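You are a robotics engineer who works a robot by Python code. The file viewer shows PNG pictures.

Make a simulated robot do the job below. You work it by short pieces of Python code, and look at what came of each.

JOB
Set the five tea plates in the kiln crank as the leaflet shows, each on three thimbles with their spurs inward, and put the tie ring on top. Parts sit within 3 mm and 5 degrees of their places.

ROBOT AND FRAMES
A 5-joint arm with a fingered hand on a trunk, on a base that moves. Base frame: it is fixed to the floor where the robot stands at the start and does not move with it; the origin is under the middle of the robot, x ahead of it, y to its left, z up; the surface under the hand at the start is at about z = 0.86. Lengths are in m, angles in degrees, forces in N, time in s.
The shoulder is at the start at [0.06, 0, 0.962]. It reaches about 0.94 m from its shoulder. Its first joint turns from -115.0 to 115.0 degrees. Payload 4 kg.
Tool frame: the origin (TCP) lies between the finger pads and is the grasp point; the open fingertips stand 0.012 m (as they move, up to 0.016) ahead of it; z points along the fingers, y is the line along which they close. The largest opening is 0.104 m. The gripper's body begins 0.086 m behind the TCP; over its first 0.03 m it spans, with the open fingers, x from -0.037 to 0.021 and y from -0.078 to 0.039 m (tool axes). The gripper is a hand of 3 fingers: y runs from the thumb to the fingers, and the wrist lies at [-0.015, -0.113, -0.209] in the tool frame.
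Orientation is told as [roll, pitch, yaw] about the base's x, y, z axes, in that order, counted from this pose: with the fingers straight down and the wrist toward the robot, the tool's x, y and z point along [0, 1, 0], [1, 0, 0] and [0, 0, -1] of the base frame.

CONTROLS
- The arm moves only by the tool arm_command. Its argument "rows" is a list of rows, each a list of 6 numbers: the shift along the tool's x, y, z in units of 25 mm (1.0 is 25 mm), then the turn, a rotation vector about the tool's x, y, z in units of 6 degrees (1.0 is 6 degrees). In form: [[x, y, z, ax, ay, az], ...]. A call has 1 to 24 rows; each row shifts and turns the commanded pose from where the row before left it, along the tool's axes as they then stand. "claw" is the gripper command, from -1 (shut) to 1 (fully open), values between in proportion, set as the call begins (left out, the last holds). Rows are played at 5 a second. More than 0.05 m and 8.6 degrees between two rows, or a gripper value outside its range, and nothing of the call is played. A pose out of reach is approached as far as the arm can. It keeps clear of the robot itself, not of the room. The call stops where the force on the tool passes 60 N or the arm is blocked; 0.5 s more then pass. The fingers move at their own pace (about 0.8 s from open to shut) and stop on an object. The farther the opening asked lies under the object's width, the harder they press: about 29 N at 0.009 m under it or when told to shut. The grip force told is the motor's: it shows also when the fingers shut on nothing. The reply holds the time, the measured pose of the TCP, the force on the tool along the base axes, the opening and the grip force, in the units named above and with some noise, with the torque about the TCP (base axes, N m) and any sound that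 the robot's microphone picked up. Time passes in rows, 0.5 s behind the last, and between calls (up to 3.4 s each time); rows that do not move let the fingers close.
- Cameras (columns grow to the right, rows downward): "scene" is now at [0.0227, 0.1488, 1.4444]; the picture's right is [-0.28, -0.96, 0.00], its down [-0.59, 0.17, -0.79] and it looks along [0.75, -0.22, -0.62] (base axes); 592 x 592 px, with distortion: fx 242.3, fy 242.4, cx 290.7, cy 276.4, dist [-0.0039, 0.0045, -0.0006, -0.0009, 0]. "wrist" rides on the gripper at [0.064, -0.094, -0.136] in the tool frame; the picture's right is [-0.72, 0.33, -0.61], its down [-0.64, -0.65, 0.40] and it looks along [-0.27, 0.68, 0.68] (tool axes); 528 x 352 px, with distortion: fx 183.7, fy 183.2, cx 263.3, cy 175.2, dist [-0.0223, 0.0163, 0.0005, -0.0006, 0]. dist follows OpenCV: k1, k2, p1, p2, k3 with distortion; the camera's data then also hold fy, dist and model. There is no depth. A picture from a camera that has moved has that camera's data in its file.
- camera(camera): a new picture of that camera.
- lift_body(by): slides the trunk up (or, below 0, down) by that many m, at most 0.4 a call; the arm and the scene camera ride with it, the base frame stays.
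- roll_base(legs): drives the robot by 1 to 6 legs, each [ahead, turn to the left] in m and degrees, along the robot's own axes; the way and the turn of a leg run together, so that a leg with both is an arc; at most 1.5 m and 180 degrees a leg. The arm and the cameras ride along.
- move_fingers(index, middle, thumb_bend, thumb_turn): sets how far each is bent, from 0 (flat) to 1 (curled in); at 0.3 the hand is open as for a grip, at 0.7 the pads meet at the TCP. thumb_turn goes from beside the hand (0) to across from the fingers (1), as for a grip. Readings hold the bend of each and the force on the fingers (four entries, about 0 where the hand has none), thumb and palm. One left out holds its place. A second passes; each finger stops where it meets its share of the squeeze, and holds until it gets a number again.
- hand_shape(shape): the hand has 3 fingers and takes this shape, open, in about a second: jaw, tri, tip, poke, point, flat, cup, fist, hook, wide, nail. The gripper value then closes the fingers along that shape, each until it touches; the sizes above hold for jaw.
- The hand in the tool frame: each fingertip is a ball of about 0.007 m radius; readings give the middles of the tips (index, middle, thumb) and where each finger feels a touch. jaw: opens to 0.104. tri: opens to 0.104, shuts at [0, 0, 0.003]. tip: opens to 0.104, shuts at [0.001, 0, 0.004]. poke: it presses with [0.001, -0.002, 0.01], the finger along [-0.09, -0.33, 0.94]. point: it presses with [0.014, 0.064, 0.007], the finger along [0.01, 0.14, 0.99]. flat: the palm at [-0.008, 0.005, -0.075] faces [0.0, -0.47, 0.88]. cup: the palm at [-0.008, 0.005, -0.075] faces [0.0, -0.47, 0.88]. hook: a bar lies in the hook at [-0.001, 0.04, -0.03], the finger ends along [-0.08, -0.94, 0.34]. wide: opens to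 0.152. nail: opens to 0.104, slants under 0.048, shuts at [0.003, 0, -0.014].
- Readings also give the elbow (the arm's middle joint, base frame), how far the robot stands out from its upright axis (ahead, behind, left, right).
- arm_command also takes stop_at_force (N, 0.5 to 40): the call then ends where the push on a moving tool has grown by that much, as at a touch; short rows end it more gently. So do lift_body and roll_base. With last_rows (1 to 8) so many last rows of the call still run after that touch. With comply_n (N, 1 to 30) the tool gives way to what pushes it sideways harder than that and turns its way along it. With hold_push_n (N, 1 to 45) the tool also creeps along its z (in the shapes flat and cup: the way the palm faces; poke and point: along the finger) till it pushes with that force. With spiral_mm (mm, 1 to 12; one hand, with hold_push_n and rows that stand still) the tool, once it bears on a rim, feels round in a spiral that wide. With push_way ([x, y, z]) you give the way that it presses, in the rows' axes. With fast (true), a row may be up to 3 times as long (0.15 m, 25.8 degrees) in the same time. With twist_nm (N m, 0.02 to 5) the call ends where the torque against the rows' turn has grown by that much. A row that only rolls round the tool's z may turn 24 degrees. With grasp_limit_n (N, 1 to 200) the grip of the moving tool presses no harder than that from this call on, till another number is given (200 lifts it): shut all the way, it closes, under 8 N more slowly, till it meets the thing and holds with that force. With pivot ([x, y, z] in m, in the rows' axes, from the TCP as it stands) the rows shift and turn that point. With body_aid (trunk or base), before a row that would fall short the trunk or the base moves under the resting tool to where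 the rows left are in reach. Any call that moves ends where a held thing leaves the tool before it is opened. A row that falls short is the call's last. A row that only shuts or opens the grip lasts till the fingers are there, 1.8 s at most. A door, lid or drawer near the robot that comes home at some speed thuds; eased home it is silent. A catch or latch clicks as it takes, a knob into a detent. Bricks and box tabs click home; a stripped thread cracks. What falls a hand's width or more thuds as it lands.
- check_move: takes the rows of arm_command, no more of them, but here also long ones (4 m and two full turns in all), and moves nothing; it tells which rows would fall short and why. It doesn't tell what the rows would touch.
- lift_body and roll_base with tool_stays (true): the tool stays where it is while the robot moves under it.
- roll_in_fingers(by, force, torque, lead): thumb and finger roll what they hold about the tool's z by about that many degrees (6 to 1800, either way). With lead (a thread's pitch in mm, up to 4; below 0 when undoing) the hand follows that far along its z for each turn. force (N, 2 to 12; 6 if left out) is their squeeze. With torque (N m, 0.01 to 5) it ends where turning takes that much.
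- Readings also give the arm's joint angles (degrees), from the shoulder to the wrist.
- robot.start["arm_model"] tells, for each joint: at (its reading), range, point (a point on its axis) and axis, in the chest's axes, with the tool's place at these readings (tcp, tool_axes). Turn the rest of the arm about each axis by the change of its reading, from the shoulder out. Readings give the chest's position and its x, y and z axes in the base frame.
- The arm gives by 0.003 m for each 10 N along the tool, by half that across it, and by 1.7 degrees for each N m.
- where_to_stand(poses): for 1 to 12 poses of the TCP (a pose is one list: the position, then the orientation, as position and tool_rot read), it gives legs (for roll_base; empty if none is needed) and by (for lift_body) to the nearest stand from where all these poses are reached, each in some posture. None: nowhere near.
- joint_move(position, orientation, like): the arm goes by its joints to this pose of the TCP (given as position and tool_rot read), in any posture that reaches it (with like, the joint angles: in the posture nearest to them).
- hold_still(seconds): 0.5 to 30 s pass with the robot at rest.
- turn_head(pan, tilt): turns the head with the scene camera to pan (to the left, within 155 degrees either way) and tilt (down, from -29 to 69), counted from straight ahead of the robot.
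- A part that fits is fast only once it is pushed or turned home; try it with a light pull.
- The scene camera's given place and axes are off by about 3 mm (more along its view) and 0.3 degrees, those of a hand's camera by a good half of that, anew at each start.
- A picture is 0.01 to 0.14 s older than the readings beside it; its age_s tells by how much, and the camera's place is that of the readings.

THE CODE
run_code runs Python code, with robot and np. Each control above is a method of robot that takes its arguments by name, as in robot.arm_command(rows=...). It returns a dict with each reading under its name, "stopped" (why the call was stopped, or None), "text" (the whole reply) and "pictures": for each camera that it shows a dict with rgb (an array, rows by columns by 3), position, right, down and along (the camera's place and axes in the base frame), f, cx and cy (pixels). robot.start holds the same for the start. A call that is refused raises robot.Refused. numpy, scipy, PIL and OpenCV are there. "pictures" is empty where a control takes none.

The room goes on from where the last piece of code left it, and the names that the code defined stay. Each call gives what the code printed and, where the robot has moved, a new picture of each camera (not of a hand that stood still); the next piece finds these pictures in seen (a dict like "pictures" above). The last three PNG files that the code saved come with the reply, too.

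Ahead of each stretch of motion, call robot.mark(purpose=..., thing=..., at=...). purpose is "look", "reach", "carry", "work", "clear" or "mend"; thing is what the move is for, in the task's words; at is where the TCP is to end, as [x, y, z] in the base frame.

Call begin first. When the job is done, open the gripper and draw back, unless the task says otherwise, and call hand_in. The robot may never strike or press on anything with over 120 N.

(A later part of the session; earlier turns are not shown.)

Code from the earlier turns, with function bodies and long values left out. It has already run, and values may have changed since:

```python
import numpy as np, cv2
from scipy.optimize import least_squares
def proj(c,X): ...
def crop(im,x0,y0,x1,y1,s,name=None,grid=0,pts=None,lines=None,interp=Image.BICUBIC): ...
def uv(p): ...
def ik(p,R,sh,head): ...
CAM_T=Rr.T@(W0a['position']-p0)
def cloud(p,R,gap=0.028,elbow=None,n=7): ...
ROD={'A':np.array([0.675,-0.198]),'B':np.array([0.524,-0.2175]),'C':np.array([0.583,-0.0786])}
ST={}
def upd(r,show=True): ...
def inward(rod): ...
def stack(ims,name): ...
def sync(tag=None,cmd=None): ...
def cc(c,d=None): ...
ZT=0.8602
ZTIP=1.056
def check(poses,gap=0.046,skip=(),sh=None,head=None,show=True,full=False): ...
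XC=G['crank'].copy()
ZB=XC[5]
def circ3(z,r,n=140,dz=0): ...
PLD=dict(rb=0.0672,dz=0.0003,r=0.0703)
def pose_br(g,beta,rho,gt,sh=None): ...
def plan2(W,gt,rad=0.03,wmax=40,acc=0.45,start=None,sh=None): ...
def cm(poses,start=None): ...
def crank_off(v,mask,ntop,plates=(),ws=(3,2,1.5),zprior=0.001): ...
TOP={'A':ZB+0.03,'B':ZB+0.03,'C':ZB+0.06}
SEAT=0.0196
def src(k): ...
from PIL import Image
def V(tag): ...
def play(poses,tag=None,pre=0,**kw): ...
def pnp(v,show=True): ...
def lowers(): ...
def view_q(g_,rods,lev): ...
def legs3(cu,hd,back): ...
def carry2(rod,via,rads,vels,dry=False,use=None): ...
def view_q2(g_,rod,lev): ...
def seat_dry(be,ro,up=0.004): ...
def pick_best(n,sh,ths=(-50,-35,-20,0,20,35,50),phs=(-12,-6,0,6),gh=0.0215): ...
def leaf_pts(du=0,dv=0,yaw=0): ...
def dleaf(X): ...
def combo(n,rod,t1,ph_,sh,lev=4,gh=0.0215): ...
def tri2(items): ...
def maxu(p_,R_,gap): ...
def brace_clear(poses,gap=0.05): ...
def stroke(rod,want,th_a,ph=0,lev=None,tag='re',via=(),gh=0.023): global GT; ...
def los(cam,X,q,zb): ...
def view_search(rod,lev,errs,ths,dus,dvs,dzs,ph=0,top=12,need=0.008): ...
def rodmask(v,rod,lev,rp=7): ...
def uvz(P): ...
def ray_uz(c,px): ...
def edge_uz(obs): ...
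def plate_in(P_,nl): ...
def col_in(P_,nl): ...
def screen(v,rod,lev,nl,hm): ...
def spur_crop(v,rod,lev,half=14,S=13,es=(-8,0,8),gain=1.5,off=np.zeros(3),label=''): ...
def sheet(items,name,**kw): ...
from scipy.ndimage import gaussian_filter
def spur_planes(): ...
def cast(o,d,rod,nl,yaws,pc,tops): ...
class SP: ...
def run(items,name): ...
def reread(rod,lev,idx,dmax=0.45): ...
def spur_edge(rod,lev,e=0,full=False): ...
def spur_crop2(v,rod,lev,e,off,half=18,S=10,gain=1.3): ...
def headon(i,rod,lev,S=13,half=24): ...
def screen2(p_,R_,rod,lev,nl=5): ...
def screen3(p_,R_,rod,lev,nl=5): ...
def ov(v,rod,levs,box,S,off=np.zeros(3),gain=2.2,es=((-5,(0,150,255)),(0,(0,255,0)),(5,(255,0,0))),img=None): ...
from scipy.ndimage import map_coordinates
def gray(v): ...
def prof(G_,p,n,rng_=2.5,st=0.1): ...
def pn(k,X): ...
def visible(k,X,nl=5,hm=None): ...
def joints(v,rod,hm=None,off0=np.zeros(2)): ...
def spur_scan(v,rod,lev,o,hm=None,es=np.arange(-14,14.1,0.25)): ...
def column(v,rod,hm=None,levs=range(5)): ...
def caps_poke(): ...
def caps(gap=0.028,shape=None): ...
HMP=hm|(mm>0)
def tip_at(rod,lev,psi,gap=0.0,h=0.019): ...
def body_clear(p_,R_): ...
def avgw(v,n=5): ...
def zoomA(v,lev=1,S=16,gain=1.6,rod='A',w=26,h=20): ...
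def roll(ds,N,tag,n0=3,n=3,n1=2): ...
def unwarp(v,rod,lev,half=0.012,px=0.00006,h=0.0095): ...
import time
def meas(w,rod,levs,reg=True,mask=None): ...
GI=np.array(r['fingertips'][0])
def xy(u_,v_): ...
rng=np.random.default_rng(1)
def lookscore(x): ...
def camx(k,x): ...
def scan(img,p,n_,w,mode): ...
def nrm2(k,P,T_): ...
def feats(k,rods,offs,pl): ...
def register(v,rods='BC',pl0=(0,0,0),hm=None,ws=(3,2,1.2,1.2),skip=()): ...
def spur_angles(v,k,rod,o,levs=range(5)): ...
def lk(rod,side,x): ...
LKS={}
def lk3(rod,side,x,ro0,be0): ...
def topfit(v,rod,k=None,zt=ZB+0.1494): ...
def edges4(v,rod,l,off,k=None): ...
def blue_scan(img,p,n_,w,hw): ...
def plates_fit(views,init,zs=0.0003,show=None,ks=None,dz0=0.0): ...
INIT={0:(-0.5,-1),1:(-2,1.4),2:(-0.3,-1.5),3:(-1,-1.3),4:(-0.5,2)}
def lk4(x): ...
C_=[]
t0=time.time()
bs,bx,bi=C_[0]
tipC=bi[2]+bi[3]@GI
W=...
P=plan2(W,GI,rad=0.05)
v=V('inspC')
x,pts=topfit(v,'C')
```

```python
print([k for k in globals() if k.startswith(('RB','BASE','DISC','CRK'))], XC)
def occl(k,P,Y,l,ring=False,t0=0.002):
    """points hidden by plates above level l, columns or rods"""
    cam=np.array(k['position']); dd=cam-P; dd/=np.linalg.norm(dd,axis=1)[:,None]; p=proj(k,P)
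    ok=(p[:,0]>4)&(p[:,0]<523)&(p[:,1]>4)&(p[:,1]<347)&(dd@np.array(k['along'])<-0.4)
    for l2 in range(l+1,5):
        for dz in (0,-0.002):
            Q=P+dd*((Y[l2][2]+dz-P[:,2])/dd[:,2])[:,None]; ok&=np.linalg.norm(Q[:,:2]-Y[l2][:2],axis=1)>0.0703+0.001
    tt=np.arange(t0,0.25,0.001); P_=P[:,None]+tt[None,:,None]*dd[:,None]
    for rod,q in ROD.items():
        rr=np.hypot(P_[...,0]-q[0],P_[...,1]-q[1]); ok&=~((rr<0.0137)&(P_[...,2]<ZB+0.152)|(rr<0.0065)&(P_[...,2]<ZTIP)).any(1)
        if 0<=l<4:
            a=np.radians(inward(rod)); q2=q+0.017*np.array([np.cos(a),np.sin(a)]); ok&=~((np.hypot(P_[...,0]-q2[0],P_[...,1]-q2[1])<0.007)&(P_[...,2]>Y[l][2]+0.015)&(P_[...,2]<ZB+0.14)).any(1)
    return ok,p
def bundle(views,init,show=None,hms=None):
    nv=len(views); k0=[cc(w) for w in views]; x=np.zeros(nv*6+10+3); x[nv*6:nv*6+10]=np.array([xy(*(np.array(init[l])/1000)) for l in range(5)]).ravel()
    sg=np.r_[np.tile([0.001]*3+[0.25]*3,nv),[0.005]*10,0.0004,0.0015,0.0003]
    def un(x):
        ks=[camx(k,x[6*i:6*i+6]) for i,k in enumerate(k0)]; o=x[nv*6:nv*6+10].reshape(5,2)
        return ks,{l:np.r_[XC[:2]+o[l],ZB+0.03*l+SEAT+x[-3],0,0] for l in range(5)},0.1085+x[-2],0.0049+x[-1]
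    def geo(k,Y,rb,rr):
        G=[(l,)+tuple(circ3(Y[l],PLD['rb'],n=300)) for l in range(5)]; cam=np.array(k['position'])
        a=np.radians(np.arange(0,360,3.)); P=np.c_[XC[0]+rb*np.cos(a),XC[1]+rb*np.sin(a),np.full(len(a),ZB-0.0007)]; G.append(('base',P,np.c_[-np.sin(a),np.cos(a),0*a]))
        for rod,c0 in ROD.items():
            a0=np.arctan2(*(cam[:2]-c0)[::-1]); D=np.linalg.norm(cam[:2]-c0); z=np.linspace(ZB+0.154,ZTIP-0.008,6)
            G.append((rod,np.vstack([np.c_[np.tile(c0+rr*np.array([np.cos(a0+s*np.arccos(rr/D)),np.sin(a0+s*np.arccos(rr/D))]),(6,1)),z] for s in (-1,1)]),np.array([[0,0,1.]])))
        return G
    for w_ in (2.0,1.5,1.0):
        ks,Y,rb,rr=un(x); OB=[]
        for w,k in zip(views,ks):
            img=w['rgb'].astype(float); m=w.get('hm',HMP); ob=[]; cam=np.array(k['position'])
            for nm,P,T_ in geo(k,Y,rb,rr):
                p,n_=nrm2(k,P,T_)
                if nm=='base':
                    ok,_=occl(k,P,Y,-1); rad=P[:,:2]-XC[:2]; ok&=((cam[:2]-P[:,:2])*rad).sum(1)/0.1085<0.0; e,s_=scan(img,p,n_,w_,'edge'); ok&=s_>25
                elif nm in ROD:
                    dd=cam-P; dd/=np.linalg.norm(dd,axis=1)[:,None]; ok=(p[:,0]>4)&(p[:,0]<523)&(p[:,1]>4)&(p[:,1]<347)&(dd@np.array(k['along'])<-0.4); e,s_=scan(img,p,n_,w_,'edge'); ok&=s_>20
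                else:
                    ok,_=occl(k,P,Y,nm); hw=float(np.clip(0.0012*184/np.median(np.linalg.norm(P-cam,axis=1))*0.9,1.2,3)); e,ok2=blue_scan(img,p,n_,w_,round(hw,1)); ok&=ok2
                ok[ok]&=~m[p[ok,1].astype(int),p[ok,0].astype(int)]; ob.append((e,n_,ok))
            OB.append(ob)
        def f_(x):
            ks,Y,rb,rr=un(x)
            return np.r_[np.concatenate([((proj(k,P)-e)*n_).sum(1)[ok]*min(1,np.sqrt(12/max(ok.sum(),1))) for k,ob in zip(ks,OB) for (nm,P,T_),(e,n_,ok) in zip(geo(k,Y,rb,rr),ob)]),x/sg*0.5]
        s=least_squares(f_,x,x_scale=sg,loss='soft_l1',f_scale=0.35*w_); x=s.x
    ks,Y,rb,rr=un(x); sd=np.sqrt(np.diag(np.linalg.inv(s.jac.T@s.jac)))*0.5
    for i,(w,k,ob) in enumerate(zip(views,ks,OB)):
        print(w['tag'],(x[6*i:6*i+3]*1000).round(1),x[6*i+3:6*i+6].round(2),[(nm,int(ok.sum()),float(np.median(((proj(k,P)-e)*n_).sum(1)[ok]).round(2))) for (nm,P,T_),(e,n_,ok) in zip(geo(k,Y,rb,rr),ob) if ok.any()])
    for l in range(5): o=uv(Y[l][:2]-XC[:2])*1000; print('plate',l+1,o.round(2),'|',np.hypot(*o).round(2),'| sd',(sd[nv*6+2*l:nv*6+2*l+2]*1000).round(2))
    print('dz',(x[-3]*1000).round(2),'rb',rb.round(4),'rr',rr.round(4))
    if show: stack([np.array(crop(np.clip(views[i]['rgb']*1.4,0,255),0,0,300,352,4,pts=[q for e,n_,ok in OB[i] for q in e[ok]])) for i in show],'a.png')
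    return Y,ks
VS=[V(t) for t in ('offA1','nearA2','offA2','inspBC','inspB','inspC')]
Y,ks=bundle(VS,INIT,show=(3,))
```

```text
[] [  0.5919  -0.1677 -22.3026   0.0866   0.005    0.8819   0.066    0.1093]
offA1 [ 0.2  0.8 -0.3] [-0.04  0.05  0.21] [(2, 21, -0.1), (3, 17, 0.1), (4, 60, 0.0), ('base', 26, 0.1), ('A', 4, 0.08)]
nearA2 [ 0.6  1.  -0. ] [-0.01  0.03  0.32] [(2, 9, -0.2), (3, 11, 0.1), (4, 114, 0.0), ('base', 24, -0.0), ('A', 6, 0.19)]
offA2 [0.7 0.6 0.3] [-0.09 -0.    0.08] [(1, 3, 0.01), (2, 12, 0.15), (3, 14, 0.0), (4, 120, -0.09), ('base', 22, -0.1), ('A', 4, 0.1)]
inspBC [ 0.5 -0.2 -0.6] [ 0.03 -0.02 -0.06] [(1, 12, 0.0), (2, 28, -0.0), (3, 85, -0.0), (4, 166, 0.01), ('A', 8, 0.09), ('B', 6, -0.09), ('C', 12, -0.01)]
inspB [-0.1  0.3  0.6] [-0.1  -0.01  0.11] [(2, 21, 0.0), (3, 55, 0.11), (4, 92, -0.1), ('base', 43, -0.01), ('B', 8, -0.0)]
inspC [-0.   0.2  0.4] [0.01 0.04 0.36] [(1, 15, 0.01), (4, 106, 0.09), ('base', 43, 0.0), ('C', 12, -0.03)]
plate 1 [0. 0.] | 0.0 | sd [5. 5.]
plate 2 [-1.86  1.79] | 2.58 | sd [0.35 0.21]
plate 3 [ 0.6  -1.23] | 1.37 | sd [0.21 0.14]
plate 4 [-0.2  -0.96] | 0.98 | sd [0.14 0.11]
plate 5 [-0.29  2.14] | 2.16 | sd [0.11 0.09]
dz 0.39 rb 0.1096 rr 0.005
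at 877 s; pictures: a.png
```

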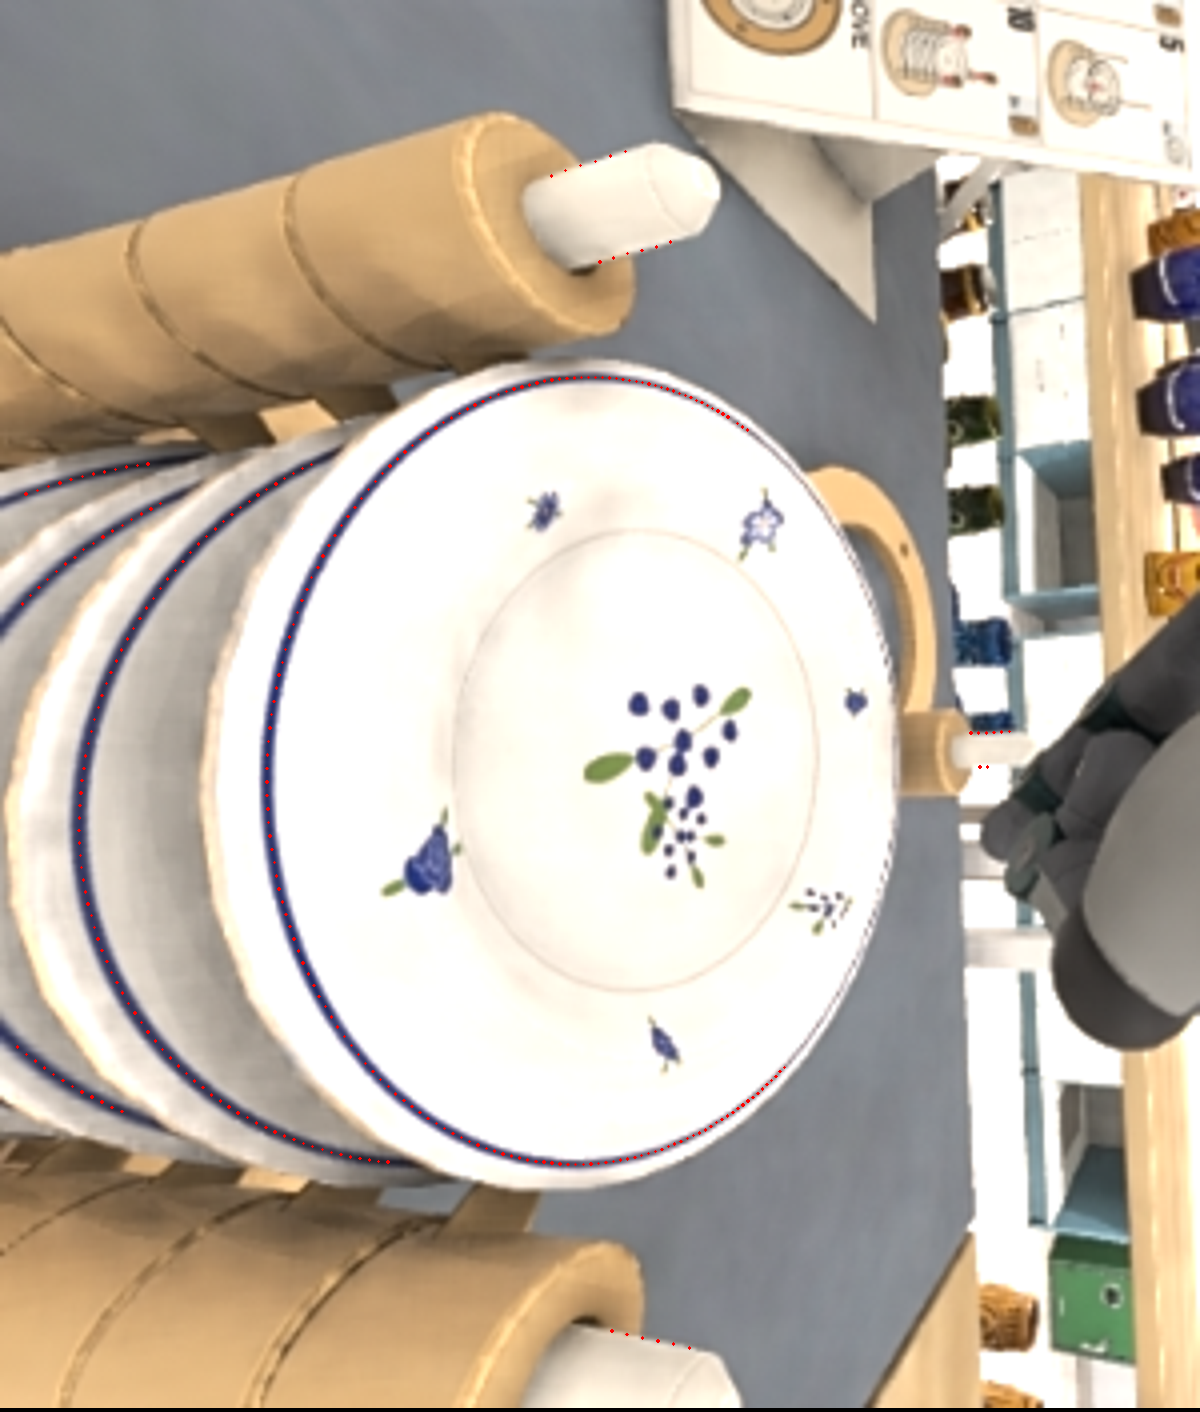

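```python
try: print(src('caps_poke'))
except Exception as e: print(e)
print([ (c_[0],np.round(c_[1],4).tolist(),np.round(c_[2],4).tolist(),c_[3]) for c_ in caps_poke()])
YP={l:Y[l].copy() for l in range(5)}; YP[0][:2]=XC[:2]+xy(-0.0006,-0.001)
def fine_clear(p_,R_,lev=1):
    q=ik(p_,R_,ST['sh'],ST['head'])
    if q is None: return -99,'ik',None
    X,r_,nm=cloud(p_,R_,0.03,q['elbow'],n=11); nm=np.array(nm); best=[]; tp=p_+R_@GI
    for nme,c_,rad_,z0,z1 in [('col'+k_,q_,0.0127,0,ZB+0.15) for k_,q_ in ROD.items()]+[('rod'+k_,q_,0.005,0,ZTIP) for k_,q_ in ROD.items()]+[('base',XC[:2],0.1096,0,ZB),('bench',XC[:2],0.178,0,ZT)]+[(f'pl{l+1}',YP[l][:2],0.0703,YP[l][2]-0.003,YP[l][2]+0.0006) for l in range(5)]:
        dr=np.hypot(*(X[:,:2]-c_).T)-rad_; dz=np.maximum(X[:,2]-z1,z0-X[:,2]); d_=np.where((dr>0)&(dz>0),np.hypot(dr,dz),np.maximum(dr,dz))-r_
        if nme==f'pl{lev+1}': d_[nm=='itip']=1
        best.append((round(float(d_.min()*1000),1),nme+':'+nm[d_.argmin()]))
    return min(best)+(q['q'],)
def rim_tip(l,ang,gap): a=np.radians(ang); return np.r_[YP[l][:2]+xy(*((0.0703+0.007+gap)*np.array([np.cos(a),np.sin(a)]))),YP[l][2]-0.001]
C_=[]
for ang in (90,100,138,145,152):
    L=[]
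    for be in range(-10,75,5):
        for ro in range(-150,151,10):
            try: p_,R_=pose_br(rim_tip(1,ang,-0.002),be,ro,GI)[:2]
            except Exception: continue
            c_,nm,q=fine_clear(p_,R_)
            if q is not None and q[3]<146 and abs(q[5])<85: L.append((c_,nm,be,ro,np.round(q),uvz(p_+R_@CAM_T).round(3)))
    L.sort(key=lambda x:-x[0]); C_.append(L)
    for x in L[:3]+[y for y in L if -90<=y[3]<=-20][:3]: print(ang,x)
```

```text
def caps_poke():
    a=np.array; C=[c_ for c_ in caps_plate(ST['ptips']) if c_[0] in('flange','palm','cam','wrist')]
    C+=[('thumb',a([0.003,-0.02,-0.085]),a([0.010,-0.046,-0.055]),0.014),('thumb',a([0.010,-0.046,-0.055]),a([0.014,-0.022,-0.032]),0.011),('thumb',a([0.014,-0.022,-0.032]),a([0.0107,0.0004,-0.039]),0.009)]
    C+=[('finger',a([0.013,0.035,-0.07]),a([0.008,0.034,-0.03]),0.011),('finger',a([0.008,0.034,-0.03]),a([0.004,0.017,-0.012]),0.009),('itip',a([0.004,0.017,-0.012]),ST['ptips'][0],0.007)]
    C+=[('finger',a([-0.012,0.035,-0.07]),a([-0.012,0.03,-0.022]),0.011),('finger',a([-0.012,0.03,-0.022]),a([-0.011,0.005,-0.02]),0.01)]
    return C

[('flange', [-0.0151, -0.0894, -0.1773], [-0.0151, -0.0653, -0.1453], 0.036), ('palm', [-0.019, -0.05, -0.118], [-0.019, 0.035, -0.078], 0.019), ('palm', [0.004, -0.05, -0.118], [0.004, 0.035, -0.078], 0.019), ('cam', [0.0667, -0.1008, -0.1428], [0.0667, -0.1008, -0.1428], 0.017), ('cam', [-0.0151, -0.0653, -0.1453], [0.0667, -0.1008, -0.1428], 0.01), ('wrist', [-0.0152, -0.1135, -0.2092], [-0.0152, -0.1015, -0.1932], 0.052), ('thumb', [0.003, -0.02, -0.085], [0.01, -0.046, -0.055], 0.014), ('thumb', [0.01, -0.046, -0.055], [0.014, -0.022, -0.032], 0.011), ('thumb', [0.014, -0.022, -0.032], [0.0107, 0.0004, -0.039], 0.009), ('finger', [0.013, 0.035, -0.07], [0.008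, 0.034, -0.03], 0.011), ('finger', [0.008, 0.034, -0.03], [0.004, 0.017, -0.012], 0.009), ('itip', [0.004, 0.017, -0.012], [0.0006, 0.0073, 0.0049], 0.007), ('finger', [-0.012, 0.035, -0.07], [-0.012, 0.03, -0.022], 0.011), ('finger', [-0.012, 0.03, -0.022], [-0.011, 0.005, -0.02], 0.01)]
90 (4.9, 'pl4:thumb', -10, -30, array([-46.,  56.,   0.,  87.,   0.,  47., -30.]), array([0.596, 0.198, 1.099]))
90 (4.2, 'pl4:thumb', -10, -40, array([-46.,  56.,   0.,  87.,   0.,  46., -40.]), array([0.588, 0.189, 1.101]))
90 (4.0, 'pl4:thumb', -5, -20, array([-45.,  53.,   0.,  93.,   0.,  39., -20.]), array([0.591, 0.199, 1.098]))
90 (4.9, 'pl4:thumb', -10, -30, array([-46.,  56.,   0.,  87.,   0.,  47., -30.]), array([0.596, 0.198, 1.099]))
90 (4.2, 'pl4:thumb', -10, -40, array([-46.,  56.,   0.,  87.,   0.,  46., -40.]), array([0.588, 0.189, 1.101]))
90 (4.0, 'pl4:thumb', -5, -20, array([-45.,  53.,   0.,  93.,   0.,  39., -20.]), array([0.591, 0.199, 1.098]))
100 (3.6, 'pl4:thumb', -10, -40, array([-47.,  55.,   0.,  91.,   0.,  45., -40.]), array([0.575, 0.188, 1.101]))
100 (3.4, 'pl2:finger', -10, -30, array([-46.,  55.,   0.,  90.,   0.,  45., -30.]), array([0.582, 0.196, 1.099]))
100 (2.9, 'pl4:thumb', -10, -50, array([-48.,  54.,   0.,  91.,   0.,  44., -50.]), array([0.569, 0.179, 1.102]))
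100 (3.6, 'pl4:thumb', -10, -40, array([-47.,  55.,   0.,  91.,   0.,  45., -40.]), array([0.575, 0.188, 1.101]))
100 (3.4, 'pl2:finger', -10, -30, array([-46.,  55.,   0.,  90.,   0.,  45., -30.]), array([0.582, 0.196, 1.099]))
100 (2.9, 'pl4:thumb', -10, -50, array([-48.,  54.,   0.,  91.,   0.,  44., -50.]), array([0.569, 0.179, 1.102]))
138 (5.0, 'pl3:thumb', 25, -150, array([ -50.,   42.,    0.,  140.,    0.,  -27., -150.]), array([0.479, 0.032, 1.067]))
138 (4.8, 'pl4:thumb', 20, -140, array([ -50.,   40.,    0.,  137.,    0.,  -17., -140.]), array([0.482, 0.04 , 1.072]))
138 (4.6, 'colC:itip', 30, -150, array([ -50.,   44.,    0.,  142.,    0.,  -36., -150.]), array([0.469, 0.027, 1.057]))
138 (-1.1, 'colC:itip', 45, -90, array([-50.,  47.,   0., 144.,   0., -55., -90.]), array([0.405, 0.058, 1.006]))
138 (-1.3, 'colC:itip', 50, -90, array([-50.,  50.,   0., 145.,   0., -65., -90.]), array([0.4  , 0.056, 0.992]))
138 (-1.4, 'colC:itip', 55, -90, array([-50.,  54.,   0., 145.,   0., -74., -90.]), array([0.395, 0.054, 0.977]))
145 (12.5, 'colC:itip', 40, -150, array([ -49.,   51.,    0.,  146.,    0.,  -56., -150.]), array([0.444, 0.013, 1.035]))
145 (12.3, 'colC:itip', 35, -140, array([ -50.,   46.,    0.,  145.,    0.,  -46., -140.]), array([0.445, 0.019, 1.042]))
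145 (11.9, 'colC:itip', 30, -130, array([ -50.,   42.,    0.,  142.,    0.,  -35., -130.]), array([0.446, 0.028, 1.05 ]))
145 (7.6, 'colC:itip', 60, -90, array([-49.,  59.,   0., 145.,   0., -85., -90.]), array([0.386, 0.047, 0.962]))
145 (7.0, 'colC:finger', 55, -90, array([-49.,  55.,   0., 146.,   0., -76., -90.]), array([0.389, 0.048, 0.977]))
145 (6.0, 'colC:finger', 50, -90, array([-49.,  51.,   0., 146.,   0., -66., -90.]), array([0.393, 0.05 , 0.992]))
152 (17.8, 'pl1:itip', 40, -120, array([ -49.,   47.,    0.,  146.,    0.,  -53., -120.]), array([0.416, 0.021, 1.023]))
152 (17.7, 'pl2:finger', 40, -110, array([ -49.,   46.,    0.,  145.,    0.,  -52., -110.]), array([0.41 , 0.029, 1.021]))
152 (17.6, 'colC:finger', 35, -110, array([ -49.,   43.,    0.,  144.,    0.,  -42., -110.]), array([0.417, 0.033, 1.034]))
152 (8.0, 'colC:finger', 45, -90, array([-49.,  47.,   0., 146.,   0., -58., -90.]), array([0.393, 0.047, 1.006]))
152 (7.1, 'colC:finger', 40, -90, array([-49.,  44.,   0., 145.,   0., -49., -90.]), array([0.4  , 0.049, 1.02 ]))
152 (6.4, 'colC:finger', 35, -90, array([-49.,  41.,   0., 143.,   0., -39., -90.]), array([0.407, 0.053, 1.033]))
at 877 s; pictures: none, as the robot has not moved
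```

```python
ST['ptips'][0]=GI
ANG,BE,RO=152,33,-110; tipN=rim_tip(1,ANG,0.005); dirN=np.r_[-xy(np.cos(np.radians(ANG)),np.sin(np.radians(ANG))),0]
print(fine_clear(*pose_br(rim_tip(1,ANG,-0.003),BE,RO,GI)[:2]))
W=[[*xy(0.64,0.205),0.975,10,-90,0.15],[*xy(0.555,0.205),0.975,18,-100,0.2],[*xy(0.512,0.14),0.95,28,-108,0.15],[*(tipN-dirN*0.015),BE,RO,0.08],[*tipN,BE,RO,0.04]]
P=plan2(W,GI,rad=[0.03,0.035,0.02,0.008]); check(P)
for p in P: c_=fine_clear(*p); print(uvz(p[0]+p[1]@GI).round(3),c_[:2],np.round(c_[2]))
cm(P)
```

```text
(16.5, 'colC:finger', array([ -49.1331,   42.1763,    0.    ,  143.1593,    0.    ,  -38.335 , -110.    ]))
12 rows; joint margins [52. 51.  1. 75. 62.] | clear: pl 6(itip@11) sC 21(finger@11) rodC 30(thumb@3) crank 35(finger@11) table 52(finger@10)
[0.664 0.183 0.967] (31.7, 'pl5:thumb') [-51.  47.   0.  97.   0.  29. -86.]
[0.652 0.194 0.971] (38.4, 'pl5:thumb') [-53.  45.   0. 100.   0.  26. -88.]
[0.626 0.205 0.975] (40.4, 'colC:thumb') [-56.  41.   0. 107.   0.  21. -92.]
[0.59  0.205 0.975] (23.7, 'colC:thumb') [-58.  37.   0. 117.   0.  11. -96.]
[0.557 0.198 0.972] (24.9, 'colC:thumb') [ -60.   34.    0.  127.    0.    1. -100.]
[0.537 0.178 0.965] (28.7, 'colC:itip') [ -59.   33.    0.  135.    0.  -10. -103.]
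[0.523 0.156 0.956] (28.6, 'colC:itip') [ -58.   34.    0.  141.    0.  -20. -106.]
[0.516 0.136 0.947] (33.6, 'colC:itip') [ -56.   37.    0.  145.    0.  -30. -108.]
[0.519 0.124 0.938] (32.7, 'colC:itip') [ -54.   40.    0.  146.    0.  -36. -109.]
[0.525 0.114 0.932] (31.8, 'colC:itip') [ -52.   42.    0.  145.    0.  -40. -110.]
[0.532 0.109 0.931] (26.5, 'colC:finger') [ -51.   42.    0.  145.    0.  -40. -110.]
[0.537 0.107 0.931] (22.4, 'colC:finger') [ -50.   42.    0.  144.    0.  -39. -110.]
every row is in reach
fingertips at the last pose, as now bent (base frame): [[0.538, -0.102, 0.931], [0.516, -0.074, 0.967], [0.508, -0.082, 0.955]]
at 877 s; pictures: scene, wrist
```

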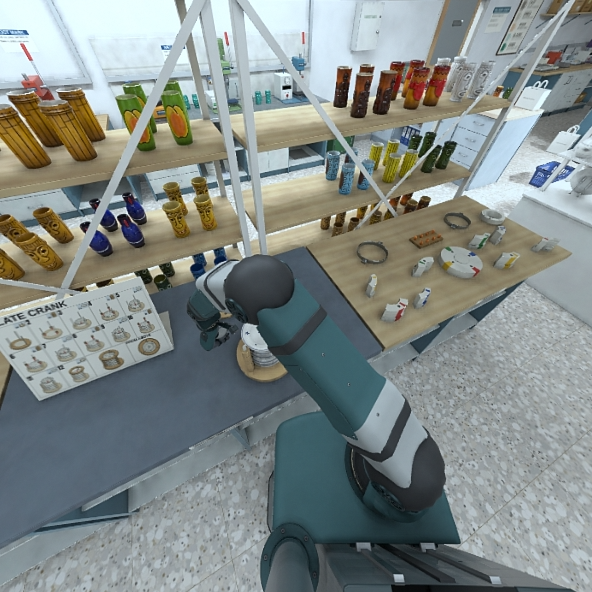

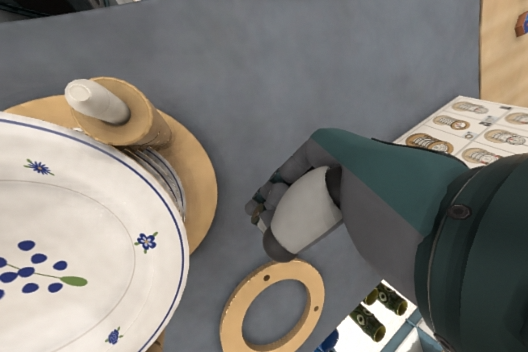

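```python
BE,RO=27,-112
print(fine_clear(*pose_br(rim_tip(1,ANG,-0.003),BE,RO,GI)[:2]))
W=[[*xy(0.64,0.21),0.975,10,-90,0.15],[*xy(0.555,0.212),0.972,15,-100,0.2],[*xy(0.514,0.14),0.945,23,-110,0.15],[*(tipN-dirN*0.014),BE,RO,0.06],[*tipN,BE,RO,0.03]]
P=plan2(W,GI,rad=[0.03,0.035,0.02,0.007]); check(P); cl=[fine_clear(*p) for p in P]; print([c_[:2] for c_ in cl],max(c_[2][3] for c_ in cl)); cm(P)
if min(c_[0] for c_ in cl)>14:
    robot.mark(purpose='reach',thing='second tea plate: centre it on its spurs',at=[float(x) for x in P[-1][0]])
    r=play(P,'preN2'); v=avgw(ST['c'],6); v['rgb']=v['avg']; v['hm']=HMP; print(r['fingertips'][0],r['finger forces'],r.get('touch'))
    stack([np.array(crop(np.clip(v['avg']*1.3,0,255).astype(np.uint8),0,0,528,352,3))],'a.png')
```

```text
(16.1, 'colC:finger', array([ -49.153 ,   39.9521,    0.    ,  140.6621,    0.    ,  -27.6136, -112.    ]))
13 rows; joint margins [52. 52.  4. 86. 60.] | clear: pl 6(itip@12) sC 20(finger@12) rodC 29(finger@12) crank 36(finger@12) table 54(finger@11)
[(32.2, 'pl5:thumb'), (40.6, 'pl5:thumb'), (45.1, 'colC:thumb'), (30.4, 'colC:thumb'), (29.0, 'colC:thumb'), (30.4, 'colC:thumb'), (27.5, 'colC:itip'), (31.9, 'colC:itip'), (31.8, 'colC:itip'), (31.8, 'colC:itip'), (28.9, 'colC:finger'), (24.4, 'colC:finger'), (21.5, 'colC:finger')] 143.0212951617207
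every row is in reach
fingertips at the last pose, as now bent (base frame): [[0.538, -0.102, 0.93], [0.518, -0.073, 0.969], [0.51, -0.082, 0.958]]
t 879.9 F [-0.1, 0.6, -0.3] gap 0.0 0.0  {'stops so far': 1}
  err mm [ 0.3 -0.1  0.4] deg [ 0.06 -0.25 -0.04]
[0.0026, 0.0004, 0.0026] [0.0, 0.0, 0.1, 0.0, 0.0, 0.0] None
at 880 s; pictures: scene, wrist, a.png
```

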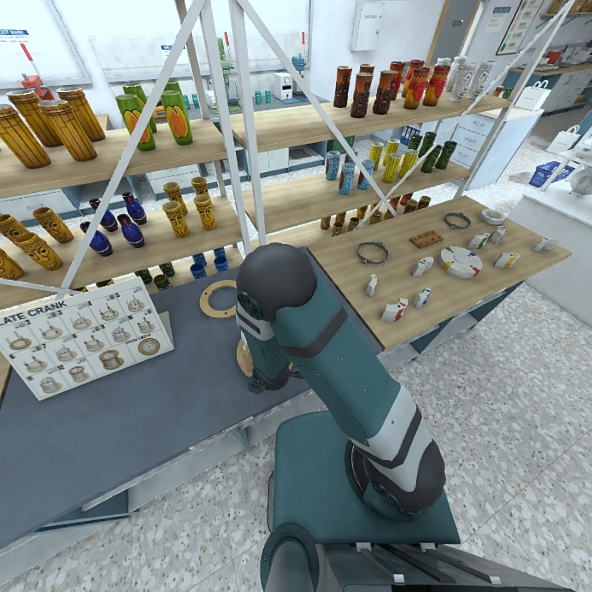

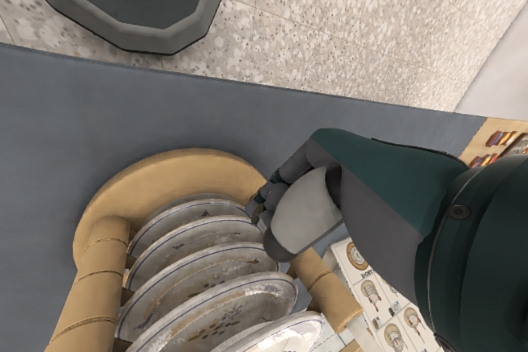

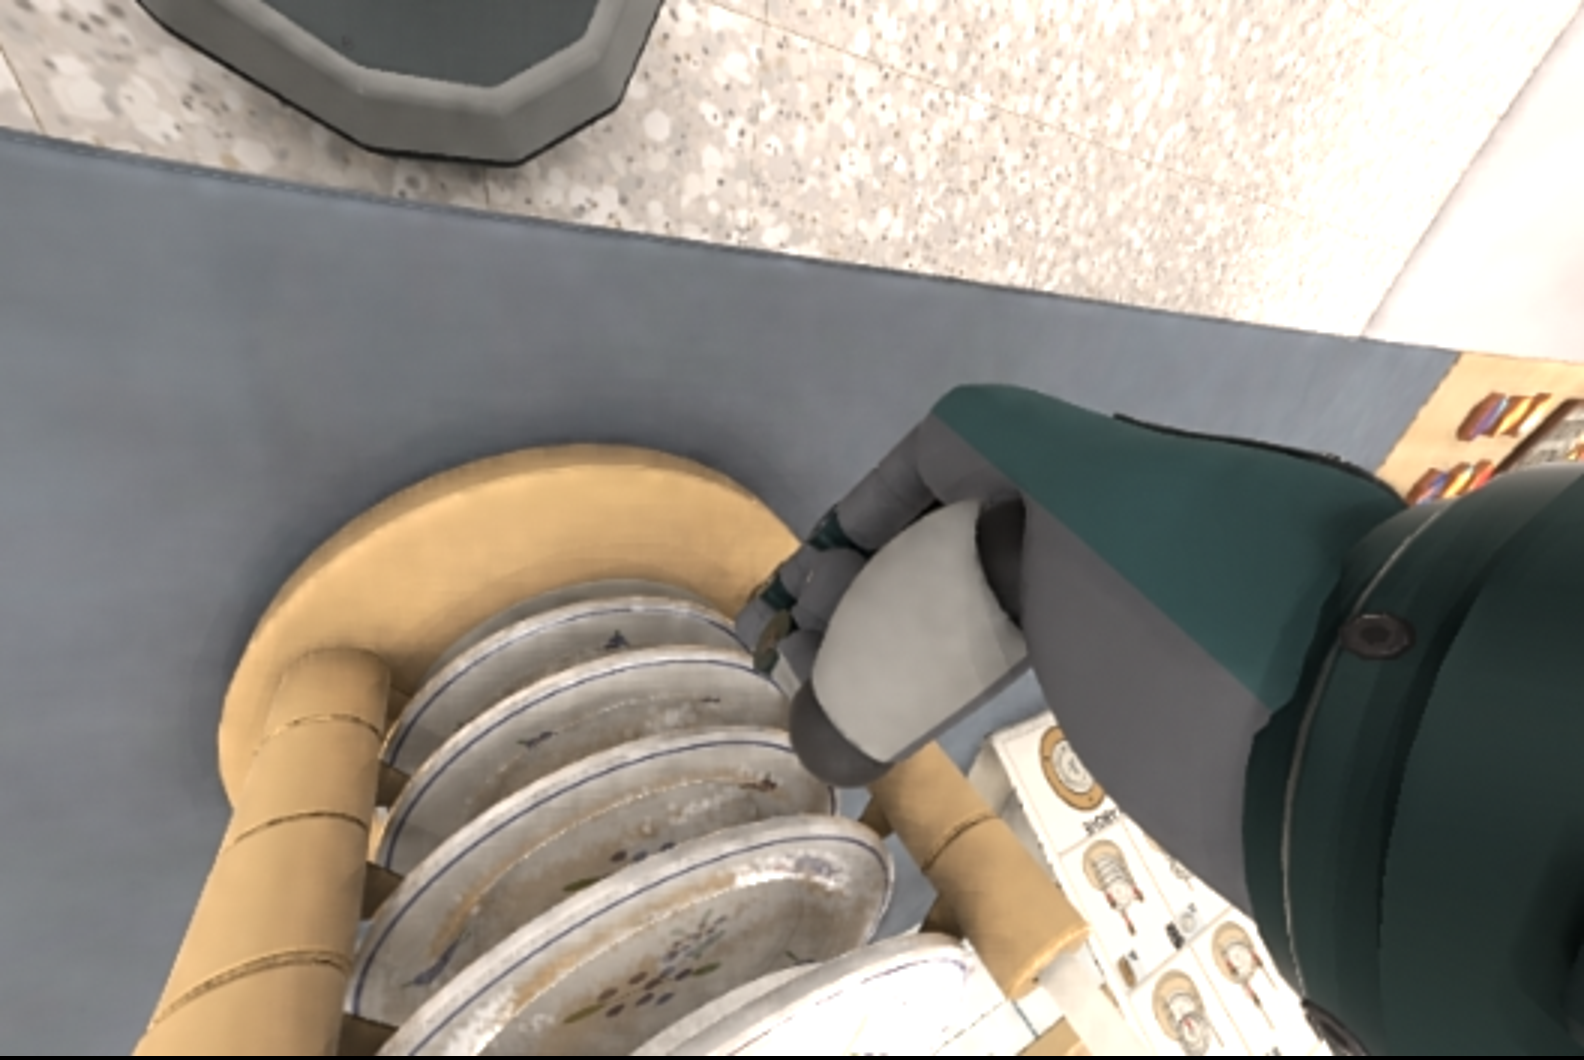

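```python
INIT={0:(-0.5,-1),1:(-1.9,1.8),2:(0.6,-1.2),3:(-0.2,-1),4:(-0.3,2.1)}
VS=[V(t) for t in ('offA1','offA2','inspBC','inspB','inspC','preN2')]
Y,ks=bundle(VS,INIT,show=(5,))
k=ks[-1]; r=ST['r']; tp=ST['p']+ST['R']@np.array(r['fingertips'][0]); print('tip',uvz(tp),'gap to plate 2',(np.linalg.norm(tp[:2]-Y[1][:2])-0.0773)*1000,'dz',(tp[2]-Y[1][2])*1000, 'cam corr',uvz(k['position']-cc(VS[-1])['position'])*1000)
```

```text
offA1 [ 0.3  0.9 -0.2] [-0.03  0.05  0.24] [(2, 20, -0.1), (3, 17, 0.1), (4, 60, -0.0), ('base', 26, 0.12), ('A', 4, 0.11)]
offA2 [0.7 0.6 0.3] [-0.08 -0.    0.1 ] [(1, 3, 0.11), (2, 10, 0.15), (3, 15, 0.1), (4, 121, -0.1), ('base', 22, -0.1), ('A', 4, 0.11)]
inspBC [ 0.5 -0.2 -0.5] [-0.   -0.04 -0.04] [(1, 12, 0.0), (2, 26, -0.0), (3, 85, 0.0), (4, 166, 0.01), ('A', 8, 0.1), ('B', 6, -0.1), ('C', 12, 0.0)]
inspB [-0.   0.2  0.7] [-0.1   0.    0.11] [(2, 19, 0.09), (3, 55, 0.1), (4, 92, -0.1), ('base', 43, -0.01), ('B', 8, -0.01)]
inspC [-0.   0.2  0.5] [-0.    0.04  0.34] [(1, 15, -0.0), (4, 106, 0.09), ('base', 43, 0.0), ('C', 12, -0.04)]
preN2 [ 0.7 -0.5 -0.2] [ 0.   -0.05 -0.06] [(1, 1, 0.1), (2, 2, 0.01), (4, 17, 0.02), ('base', 9, 0.01), ('C', 6, -0.07)]
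plate 1 [0. 0.] | 0.0 | sd [5. 5.]
plate 2 [-1.77  1.76] | 2.49 | sd [0.32 0.2 ]
plate 3 [ 0.66 -1.28] | 1.44 | sd [0.2  0.13]
plate 4 [-0.16 -0.97] | 0.98 | sd [0.13 0.11]
plate 5 [-0.25  2.12] | 2.13 | sd [0.11 0.09]
dz 0.45 rb 0.1097 rr 0.005
tip [0.5376 0.1083 0.9303] gap to plate 2 5.43992865375574 dz -1.6659845644325655 cam corr [ 0.8354 -0.184  -0.2148]
at 880 s; pictures: a.png
```

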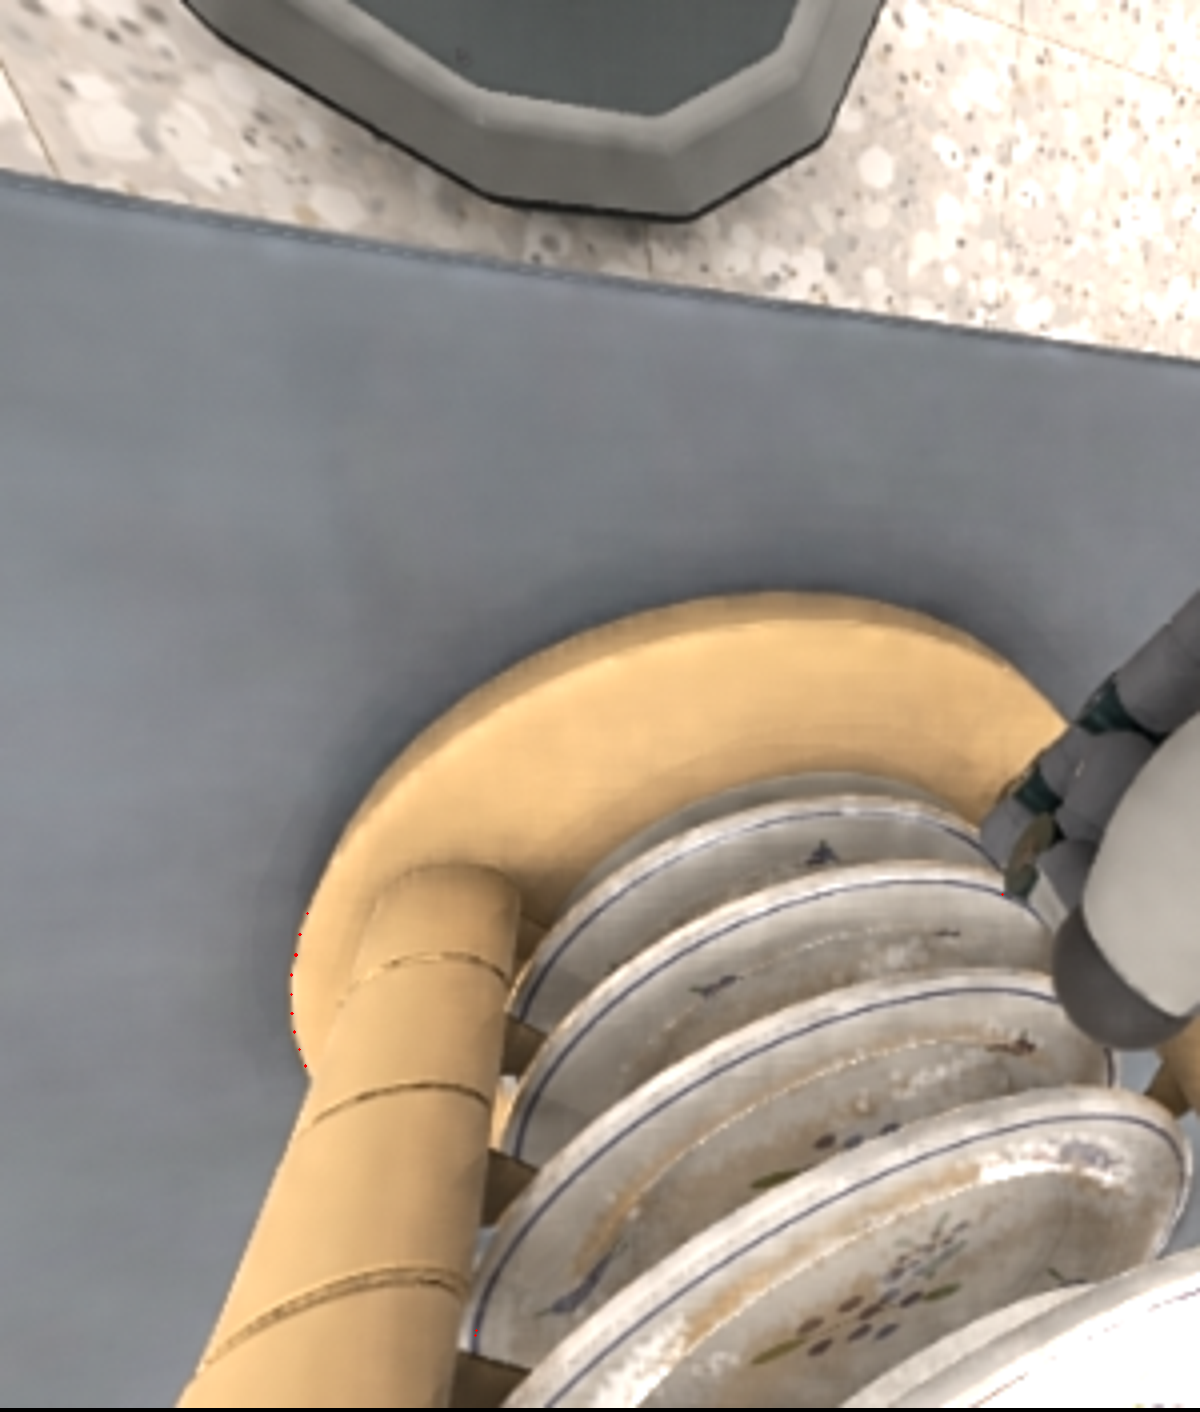

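```python
def blue_scan(img,p,n_,w,hw):
    ts=np.arange(-w-hw,w+hw+0.01,0.1); Q=p[:,None]+ts[None,:,None]*n_[:,None]
    g=map_coordinates(np.log(img[...,:2].mean(2)+5),[Q[...,1],Q[...,0]],order=3,mode='nearest'); g=gaussian_filter(g,(0,max(1,hw*3))); m=int(round(hw*10))
    sc_=np.minimum(g[:,:-2*m],g[:,2*m:])*0.5+(g[:,:-2*m]+g[:,2*m:])*0.25-g[:,m:-m]; i=sc_.argmax(1); ok=(i>0)&(i<sc_.shape[1]-1); e=p+ts[m:-m][i][:,None]*n_
    br=np.log((img[...,2]+3)/(img[...,0]+3)); s_=lambda q:map_coordinates(br,[q[:,1],q[:,0]],order=1,mode='nearest')
    return e,ok&(sc_.max(1)>0.09)&(s_(e)>(s_(e+n_*hw*1.6)+s_(e-n_*hw*1.6))/2+0.02)
Y,ks=bundle(VS,INIT,show=(5,))
```

```text
offA1 [0.1 0.9 0.2] [ 0.   -0.11  0.29] [(0, 59, 0.09), (1, 78, 0.1), (2, 75, -0.3), (3, 64, -0.0), (4, 60, 0.01), ('base', 26, 0.17), ('A', 4, 0.1)]
offA2 [0.8 0.8 0.5] [-0.05 -0.02  0.21] [(0, 51, -0.01), (1, 77, -0.0), (2, 72, 0.1), (3, 67, 0.1), (4, 121, -0.09), ('base', 22, -0.02), ('A', 4, 0.14)]
inspBC [ 0.6 -0.1 -0.3] [-0.    0.03 -0.06] [(1, 12, -0.0), (2, 26, 0.09), (3, 85, -0.0), (4, 191, 0.0), ('A', 8, 0.1), ('B', 6, -0.1), ('C', 12, -0.01)]
inspB [-0.   0.3  0.9] [-0.14  0.02  0.12] [(0, 33, 0.1), (2, 30, -0.0), (3, 55, 0.0), (4, 92, -0.09), ('base', 44, -0.01), ('B', 8, 0.01)]
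inspC [-0.   0.1  0.7] [0.04 0.03 0.33] [(1, 38, 0.0), (4, 106, 0.09), ('base', 43, 0.01), ('C', 12, -0.0)]
preN2 [ 0.7 -0.5  0.7] [ 0.11  0.19 -0.06] [(0, 63, 0.1), (1, 91, 0.1), (2, 85, -0.1), (3, 74, -0.01), (4, 46, 0.0), ('base', 9, -0.02), ('C', 6, 0.0)]
plate 1 [-0.29 -0.8 ] | 0.85 | sd [0.21 0.2 ]
plate 2 [-1.76  1.81] | 2.53 | sd [0.18 0.14]
plate 3 [ 0.56 -1.3 ] | 1.41 | sd [0.14 0.11]
plate 4 [-0.21 -0.95] | 0.97 | sd [0.11 0.1 ]
plate 5 [-0.26  2.1 ] | 2.12 | sd [0.11 0.09]
dz 0.56 rb 0.1098 rr 0.005
at 880 s; pictures: a.png
```

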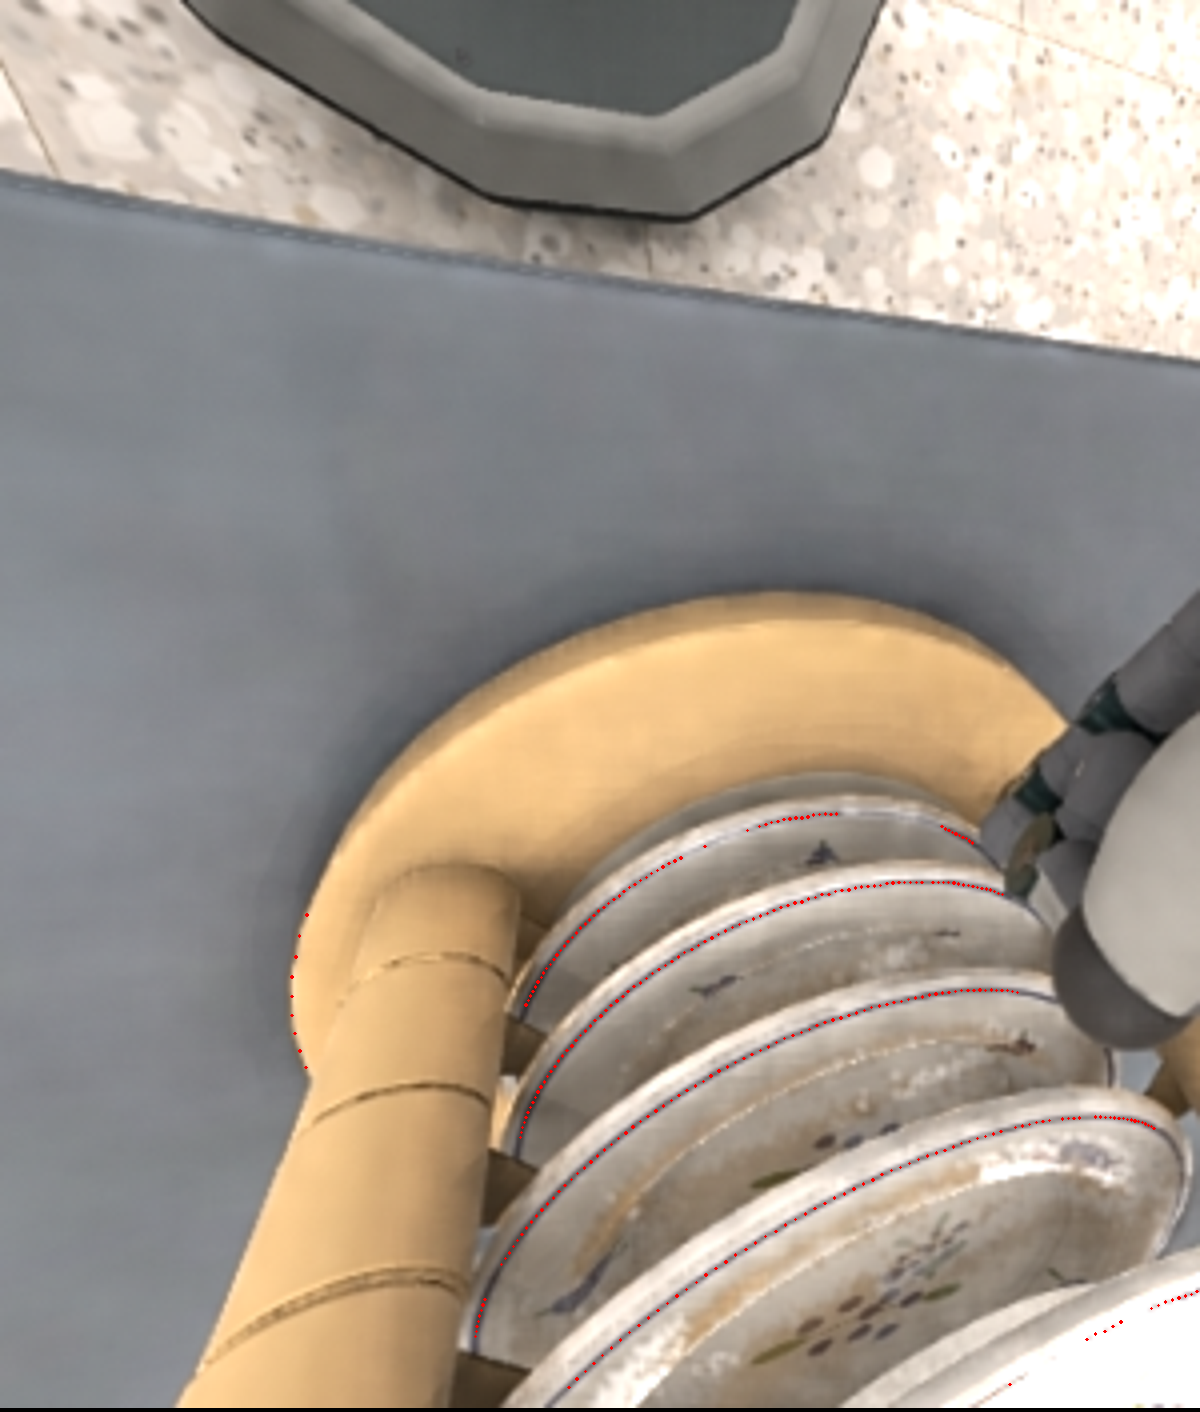

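```python
YP={l:Y[l].copy() for l in range(5)}
def track(w,free,Y0=None):
    Y0=YP if Y0 is None else Y0; k0=cc(w); img=w['rgb'].astype(float); m=w.get('hm',HMP); x=np.zeros(6+2*len(free)); sg=np.r_[[0.001]*3+[0.25]*3,[0.004]*2*len(free)]
    def un(x):
        Y_={l:Y0[l].copy() for l in range(5)}
        for i,l in enumerate(free): Y_[l][:2]+=x[6+2*i:8+2*i]
        return camx(k0,x[:6]),Y_
    for w_ in (3.0,2.0,1.2,1.0):
        k,Y_=un(x); OB=[]
        for l in range(5):
            P,T_=circ3(Y_[l],PLD['rb'],n=300); p,n_=nrm2(k,P,T_); ok,_=occl(k,P,Y_,l); hw=float(np.clip(0.0012*184/np.median(np.linalg.norm(P-k['position'],axis=1))*0.9,1.2,3)); e,ok2=blue_scan(img,p,n_,w_,round(hw,1)); ok&=ok2
            ok[ok]&=~m[p[ok,1].astype(int),p[ok,0].astype(int)]; OB.append((e,n_,ok))
        def f_(x):
            k,Y_=un(x); return np.r_[np.concatenate([((proj(k,circ3(Y_[l],PLD['rb'],n=300)[0])-e)*n_).sum(1)[ok]*min(1,np.sqrt(25/max(ok.sum(),1))) for l,(e,n_,ok) in enumerate(OB)]),x/sg*0.4]
        s=least_squares(f_,x,x_scale=sg,loss='soft_l1',f_scale=0.3*w_); x=s.x
    k,Y_=un(x); print(w['tag'],'cam',(uvz(x[:3])*1000).round(1),[int(o[2].sum()) for o in OB],'res',np.median(np.abs(s.fun)).round(2),{l+1:(uv(Y_[l][:2]-XC[:2])*1000).round(2).tolist() for l in free}); return Y_,k
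_=track(V('preN2'),[1])
robot.mark(purpose='work',thing='second tea plate: centre it on its spurs',at=[float(x) for x in ST['p']+dirN*0.007])
dv=dirN*0.0063+[0,0,0.0005]; row=[float(x) for x in ST['R'].T@dv/3/0.025]+[0,0,0]
r=robot.arm_command(rows=[row]*3,stop_at_force=4); upd(r,False); sync('nudge2a'); print(r['stopped'],r['wrist_force'],r['finger forces'],r.get('touch'),r['fingertips'][0])
v=avgw(ST['c'],4); v['rgb']=v['avg']; v['hm']=HMP; _=track(v,[1])
stack([np.array(crop(np.clip(v['avg']*1.3,0,255).astype(np.uint8),100,160,330,300,6))],'a.png')
```

```text
preN2 cam [ 1.  -0.1  0.8] [63, 91, 84, 74, 45] res 0.05 {2: [-1.61, 1.83]}
None [0.3, -0.2, -0.3] [0.1, 0.0, 0.0, 0.1, 0.0, 0.0] None [0.0026, 0.0004, 0.0026]
nudge2a cam [ 0.7 -0.1  0.7] [64, 88, 83, 75, 55] res 0.05 {2: [-1.5, 1.79]}
at 881 s; pictures: scene, wrist, a.png
```

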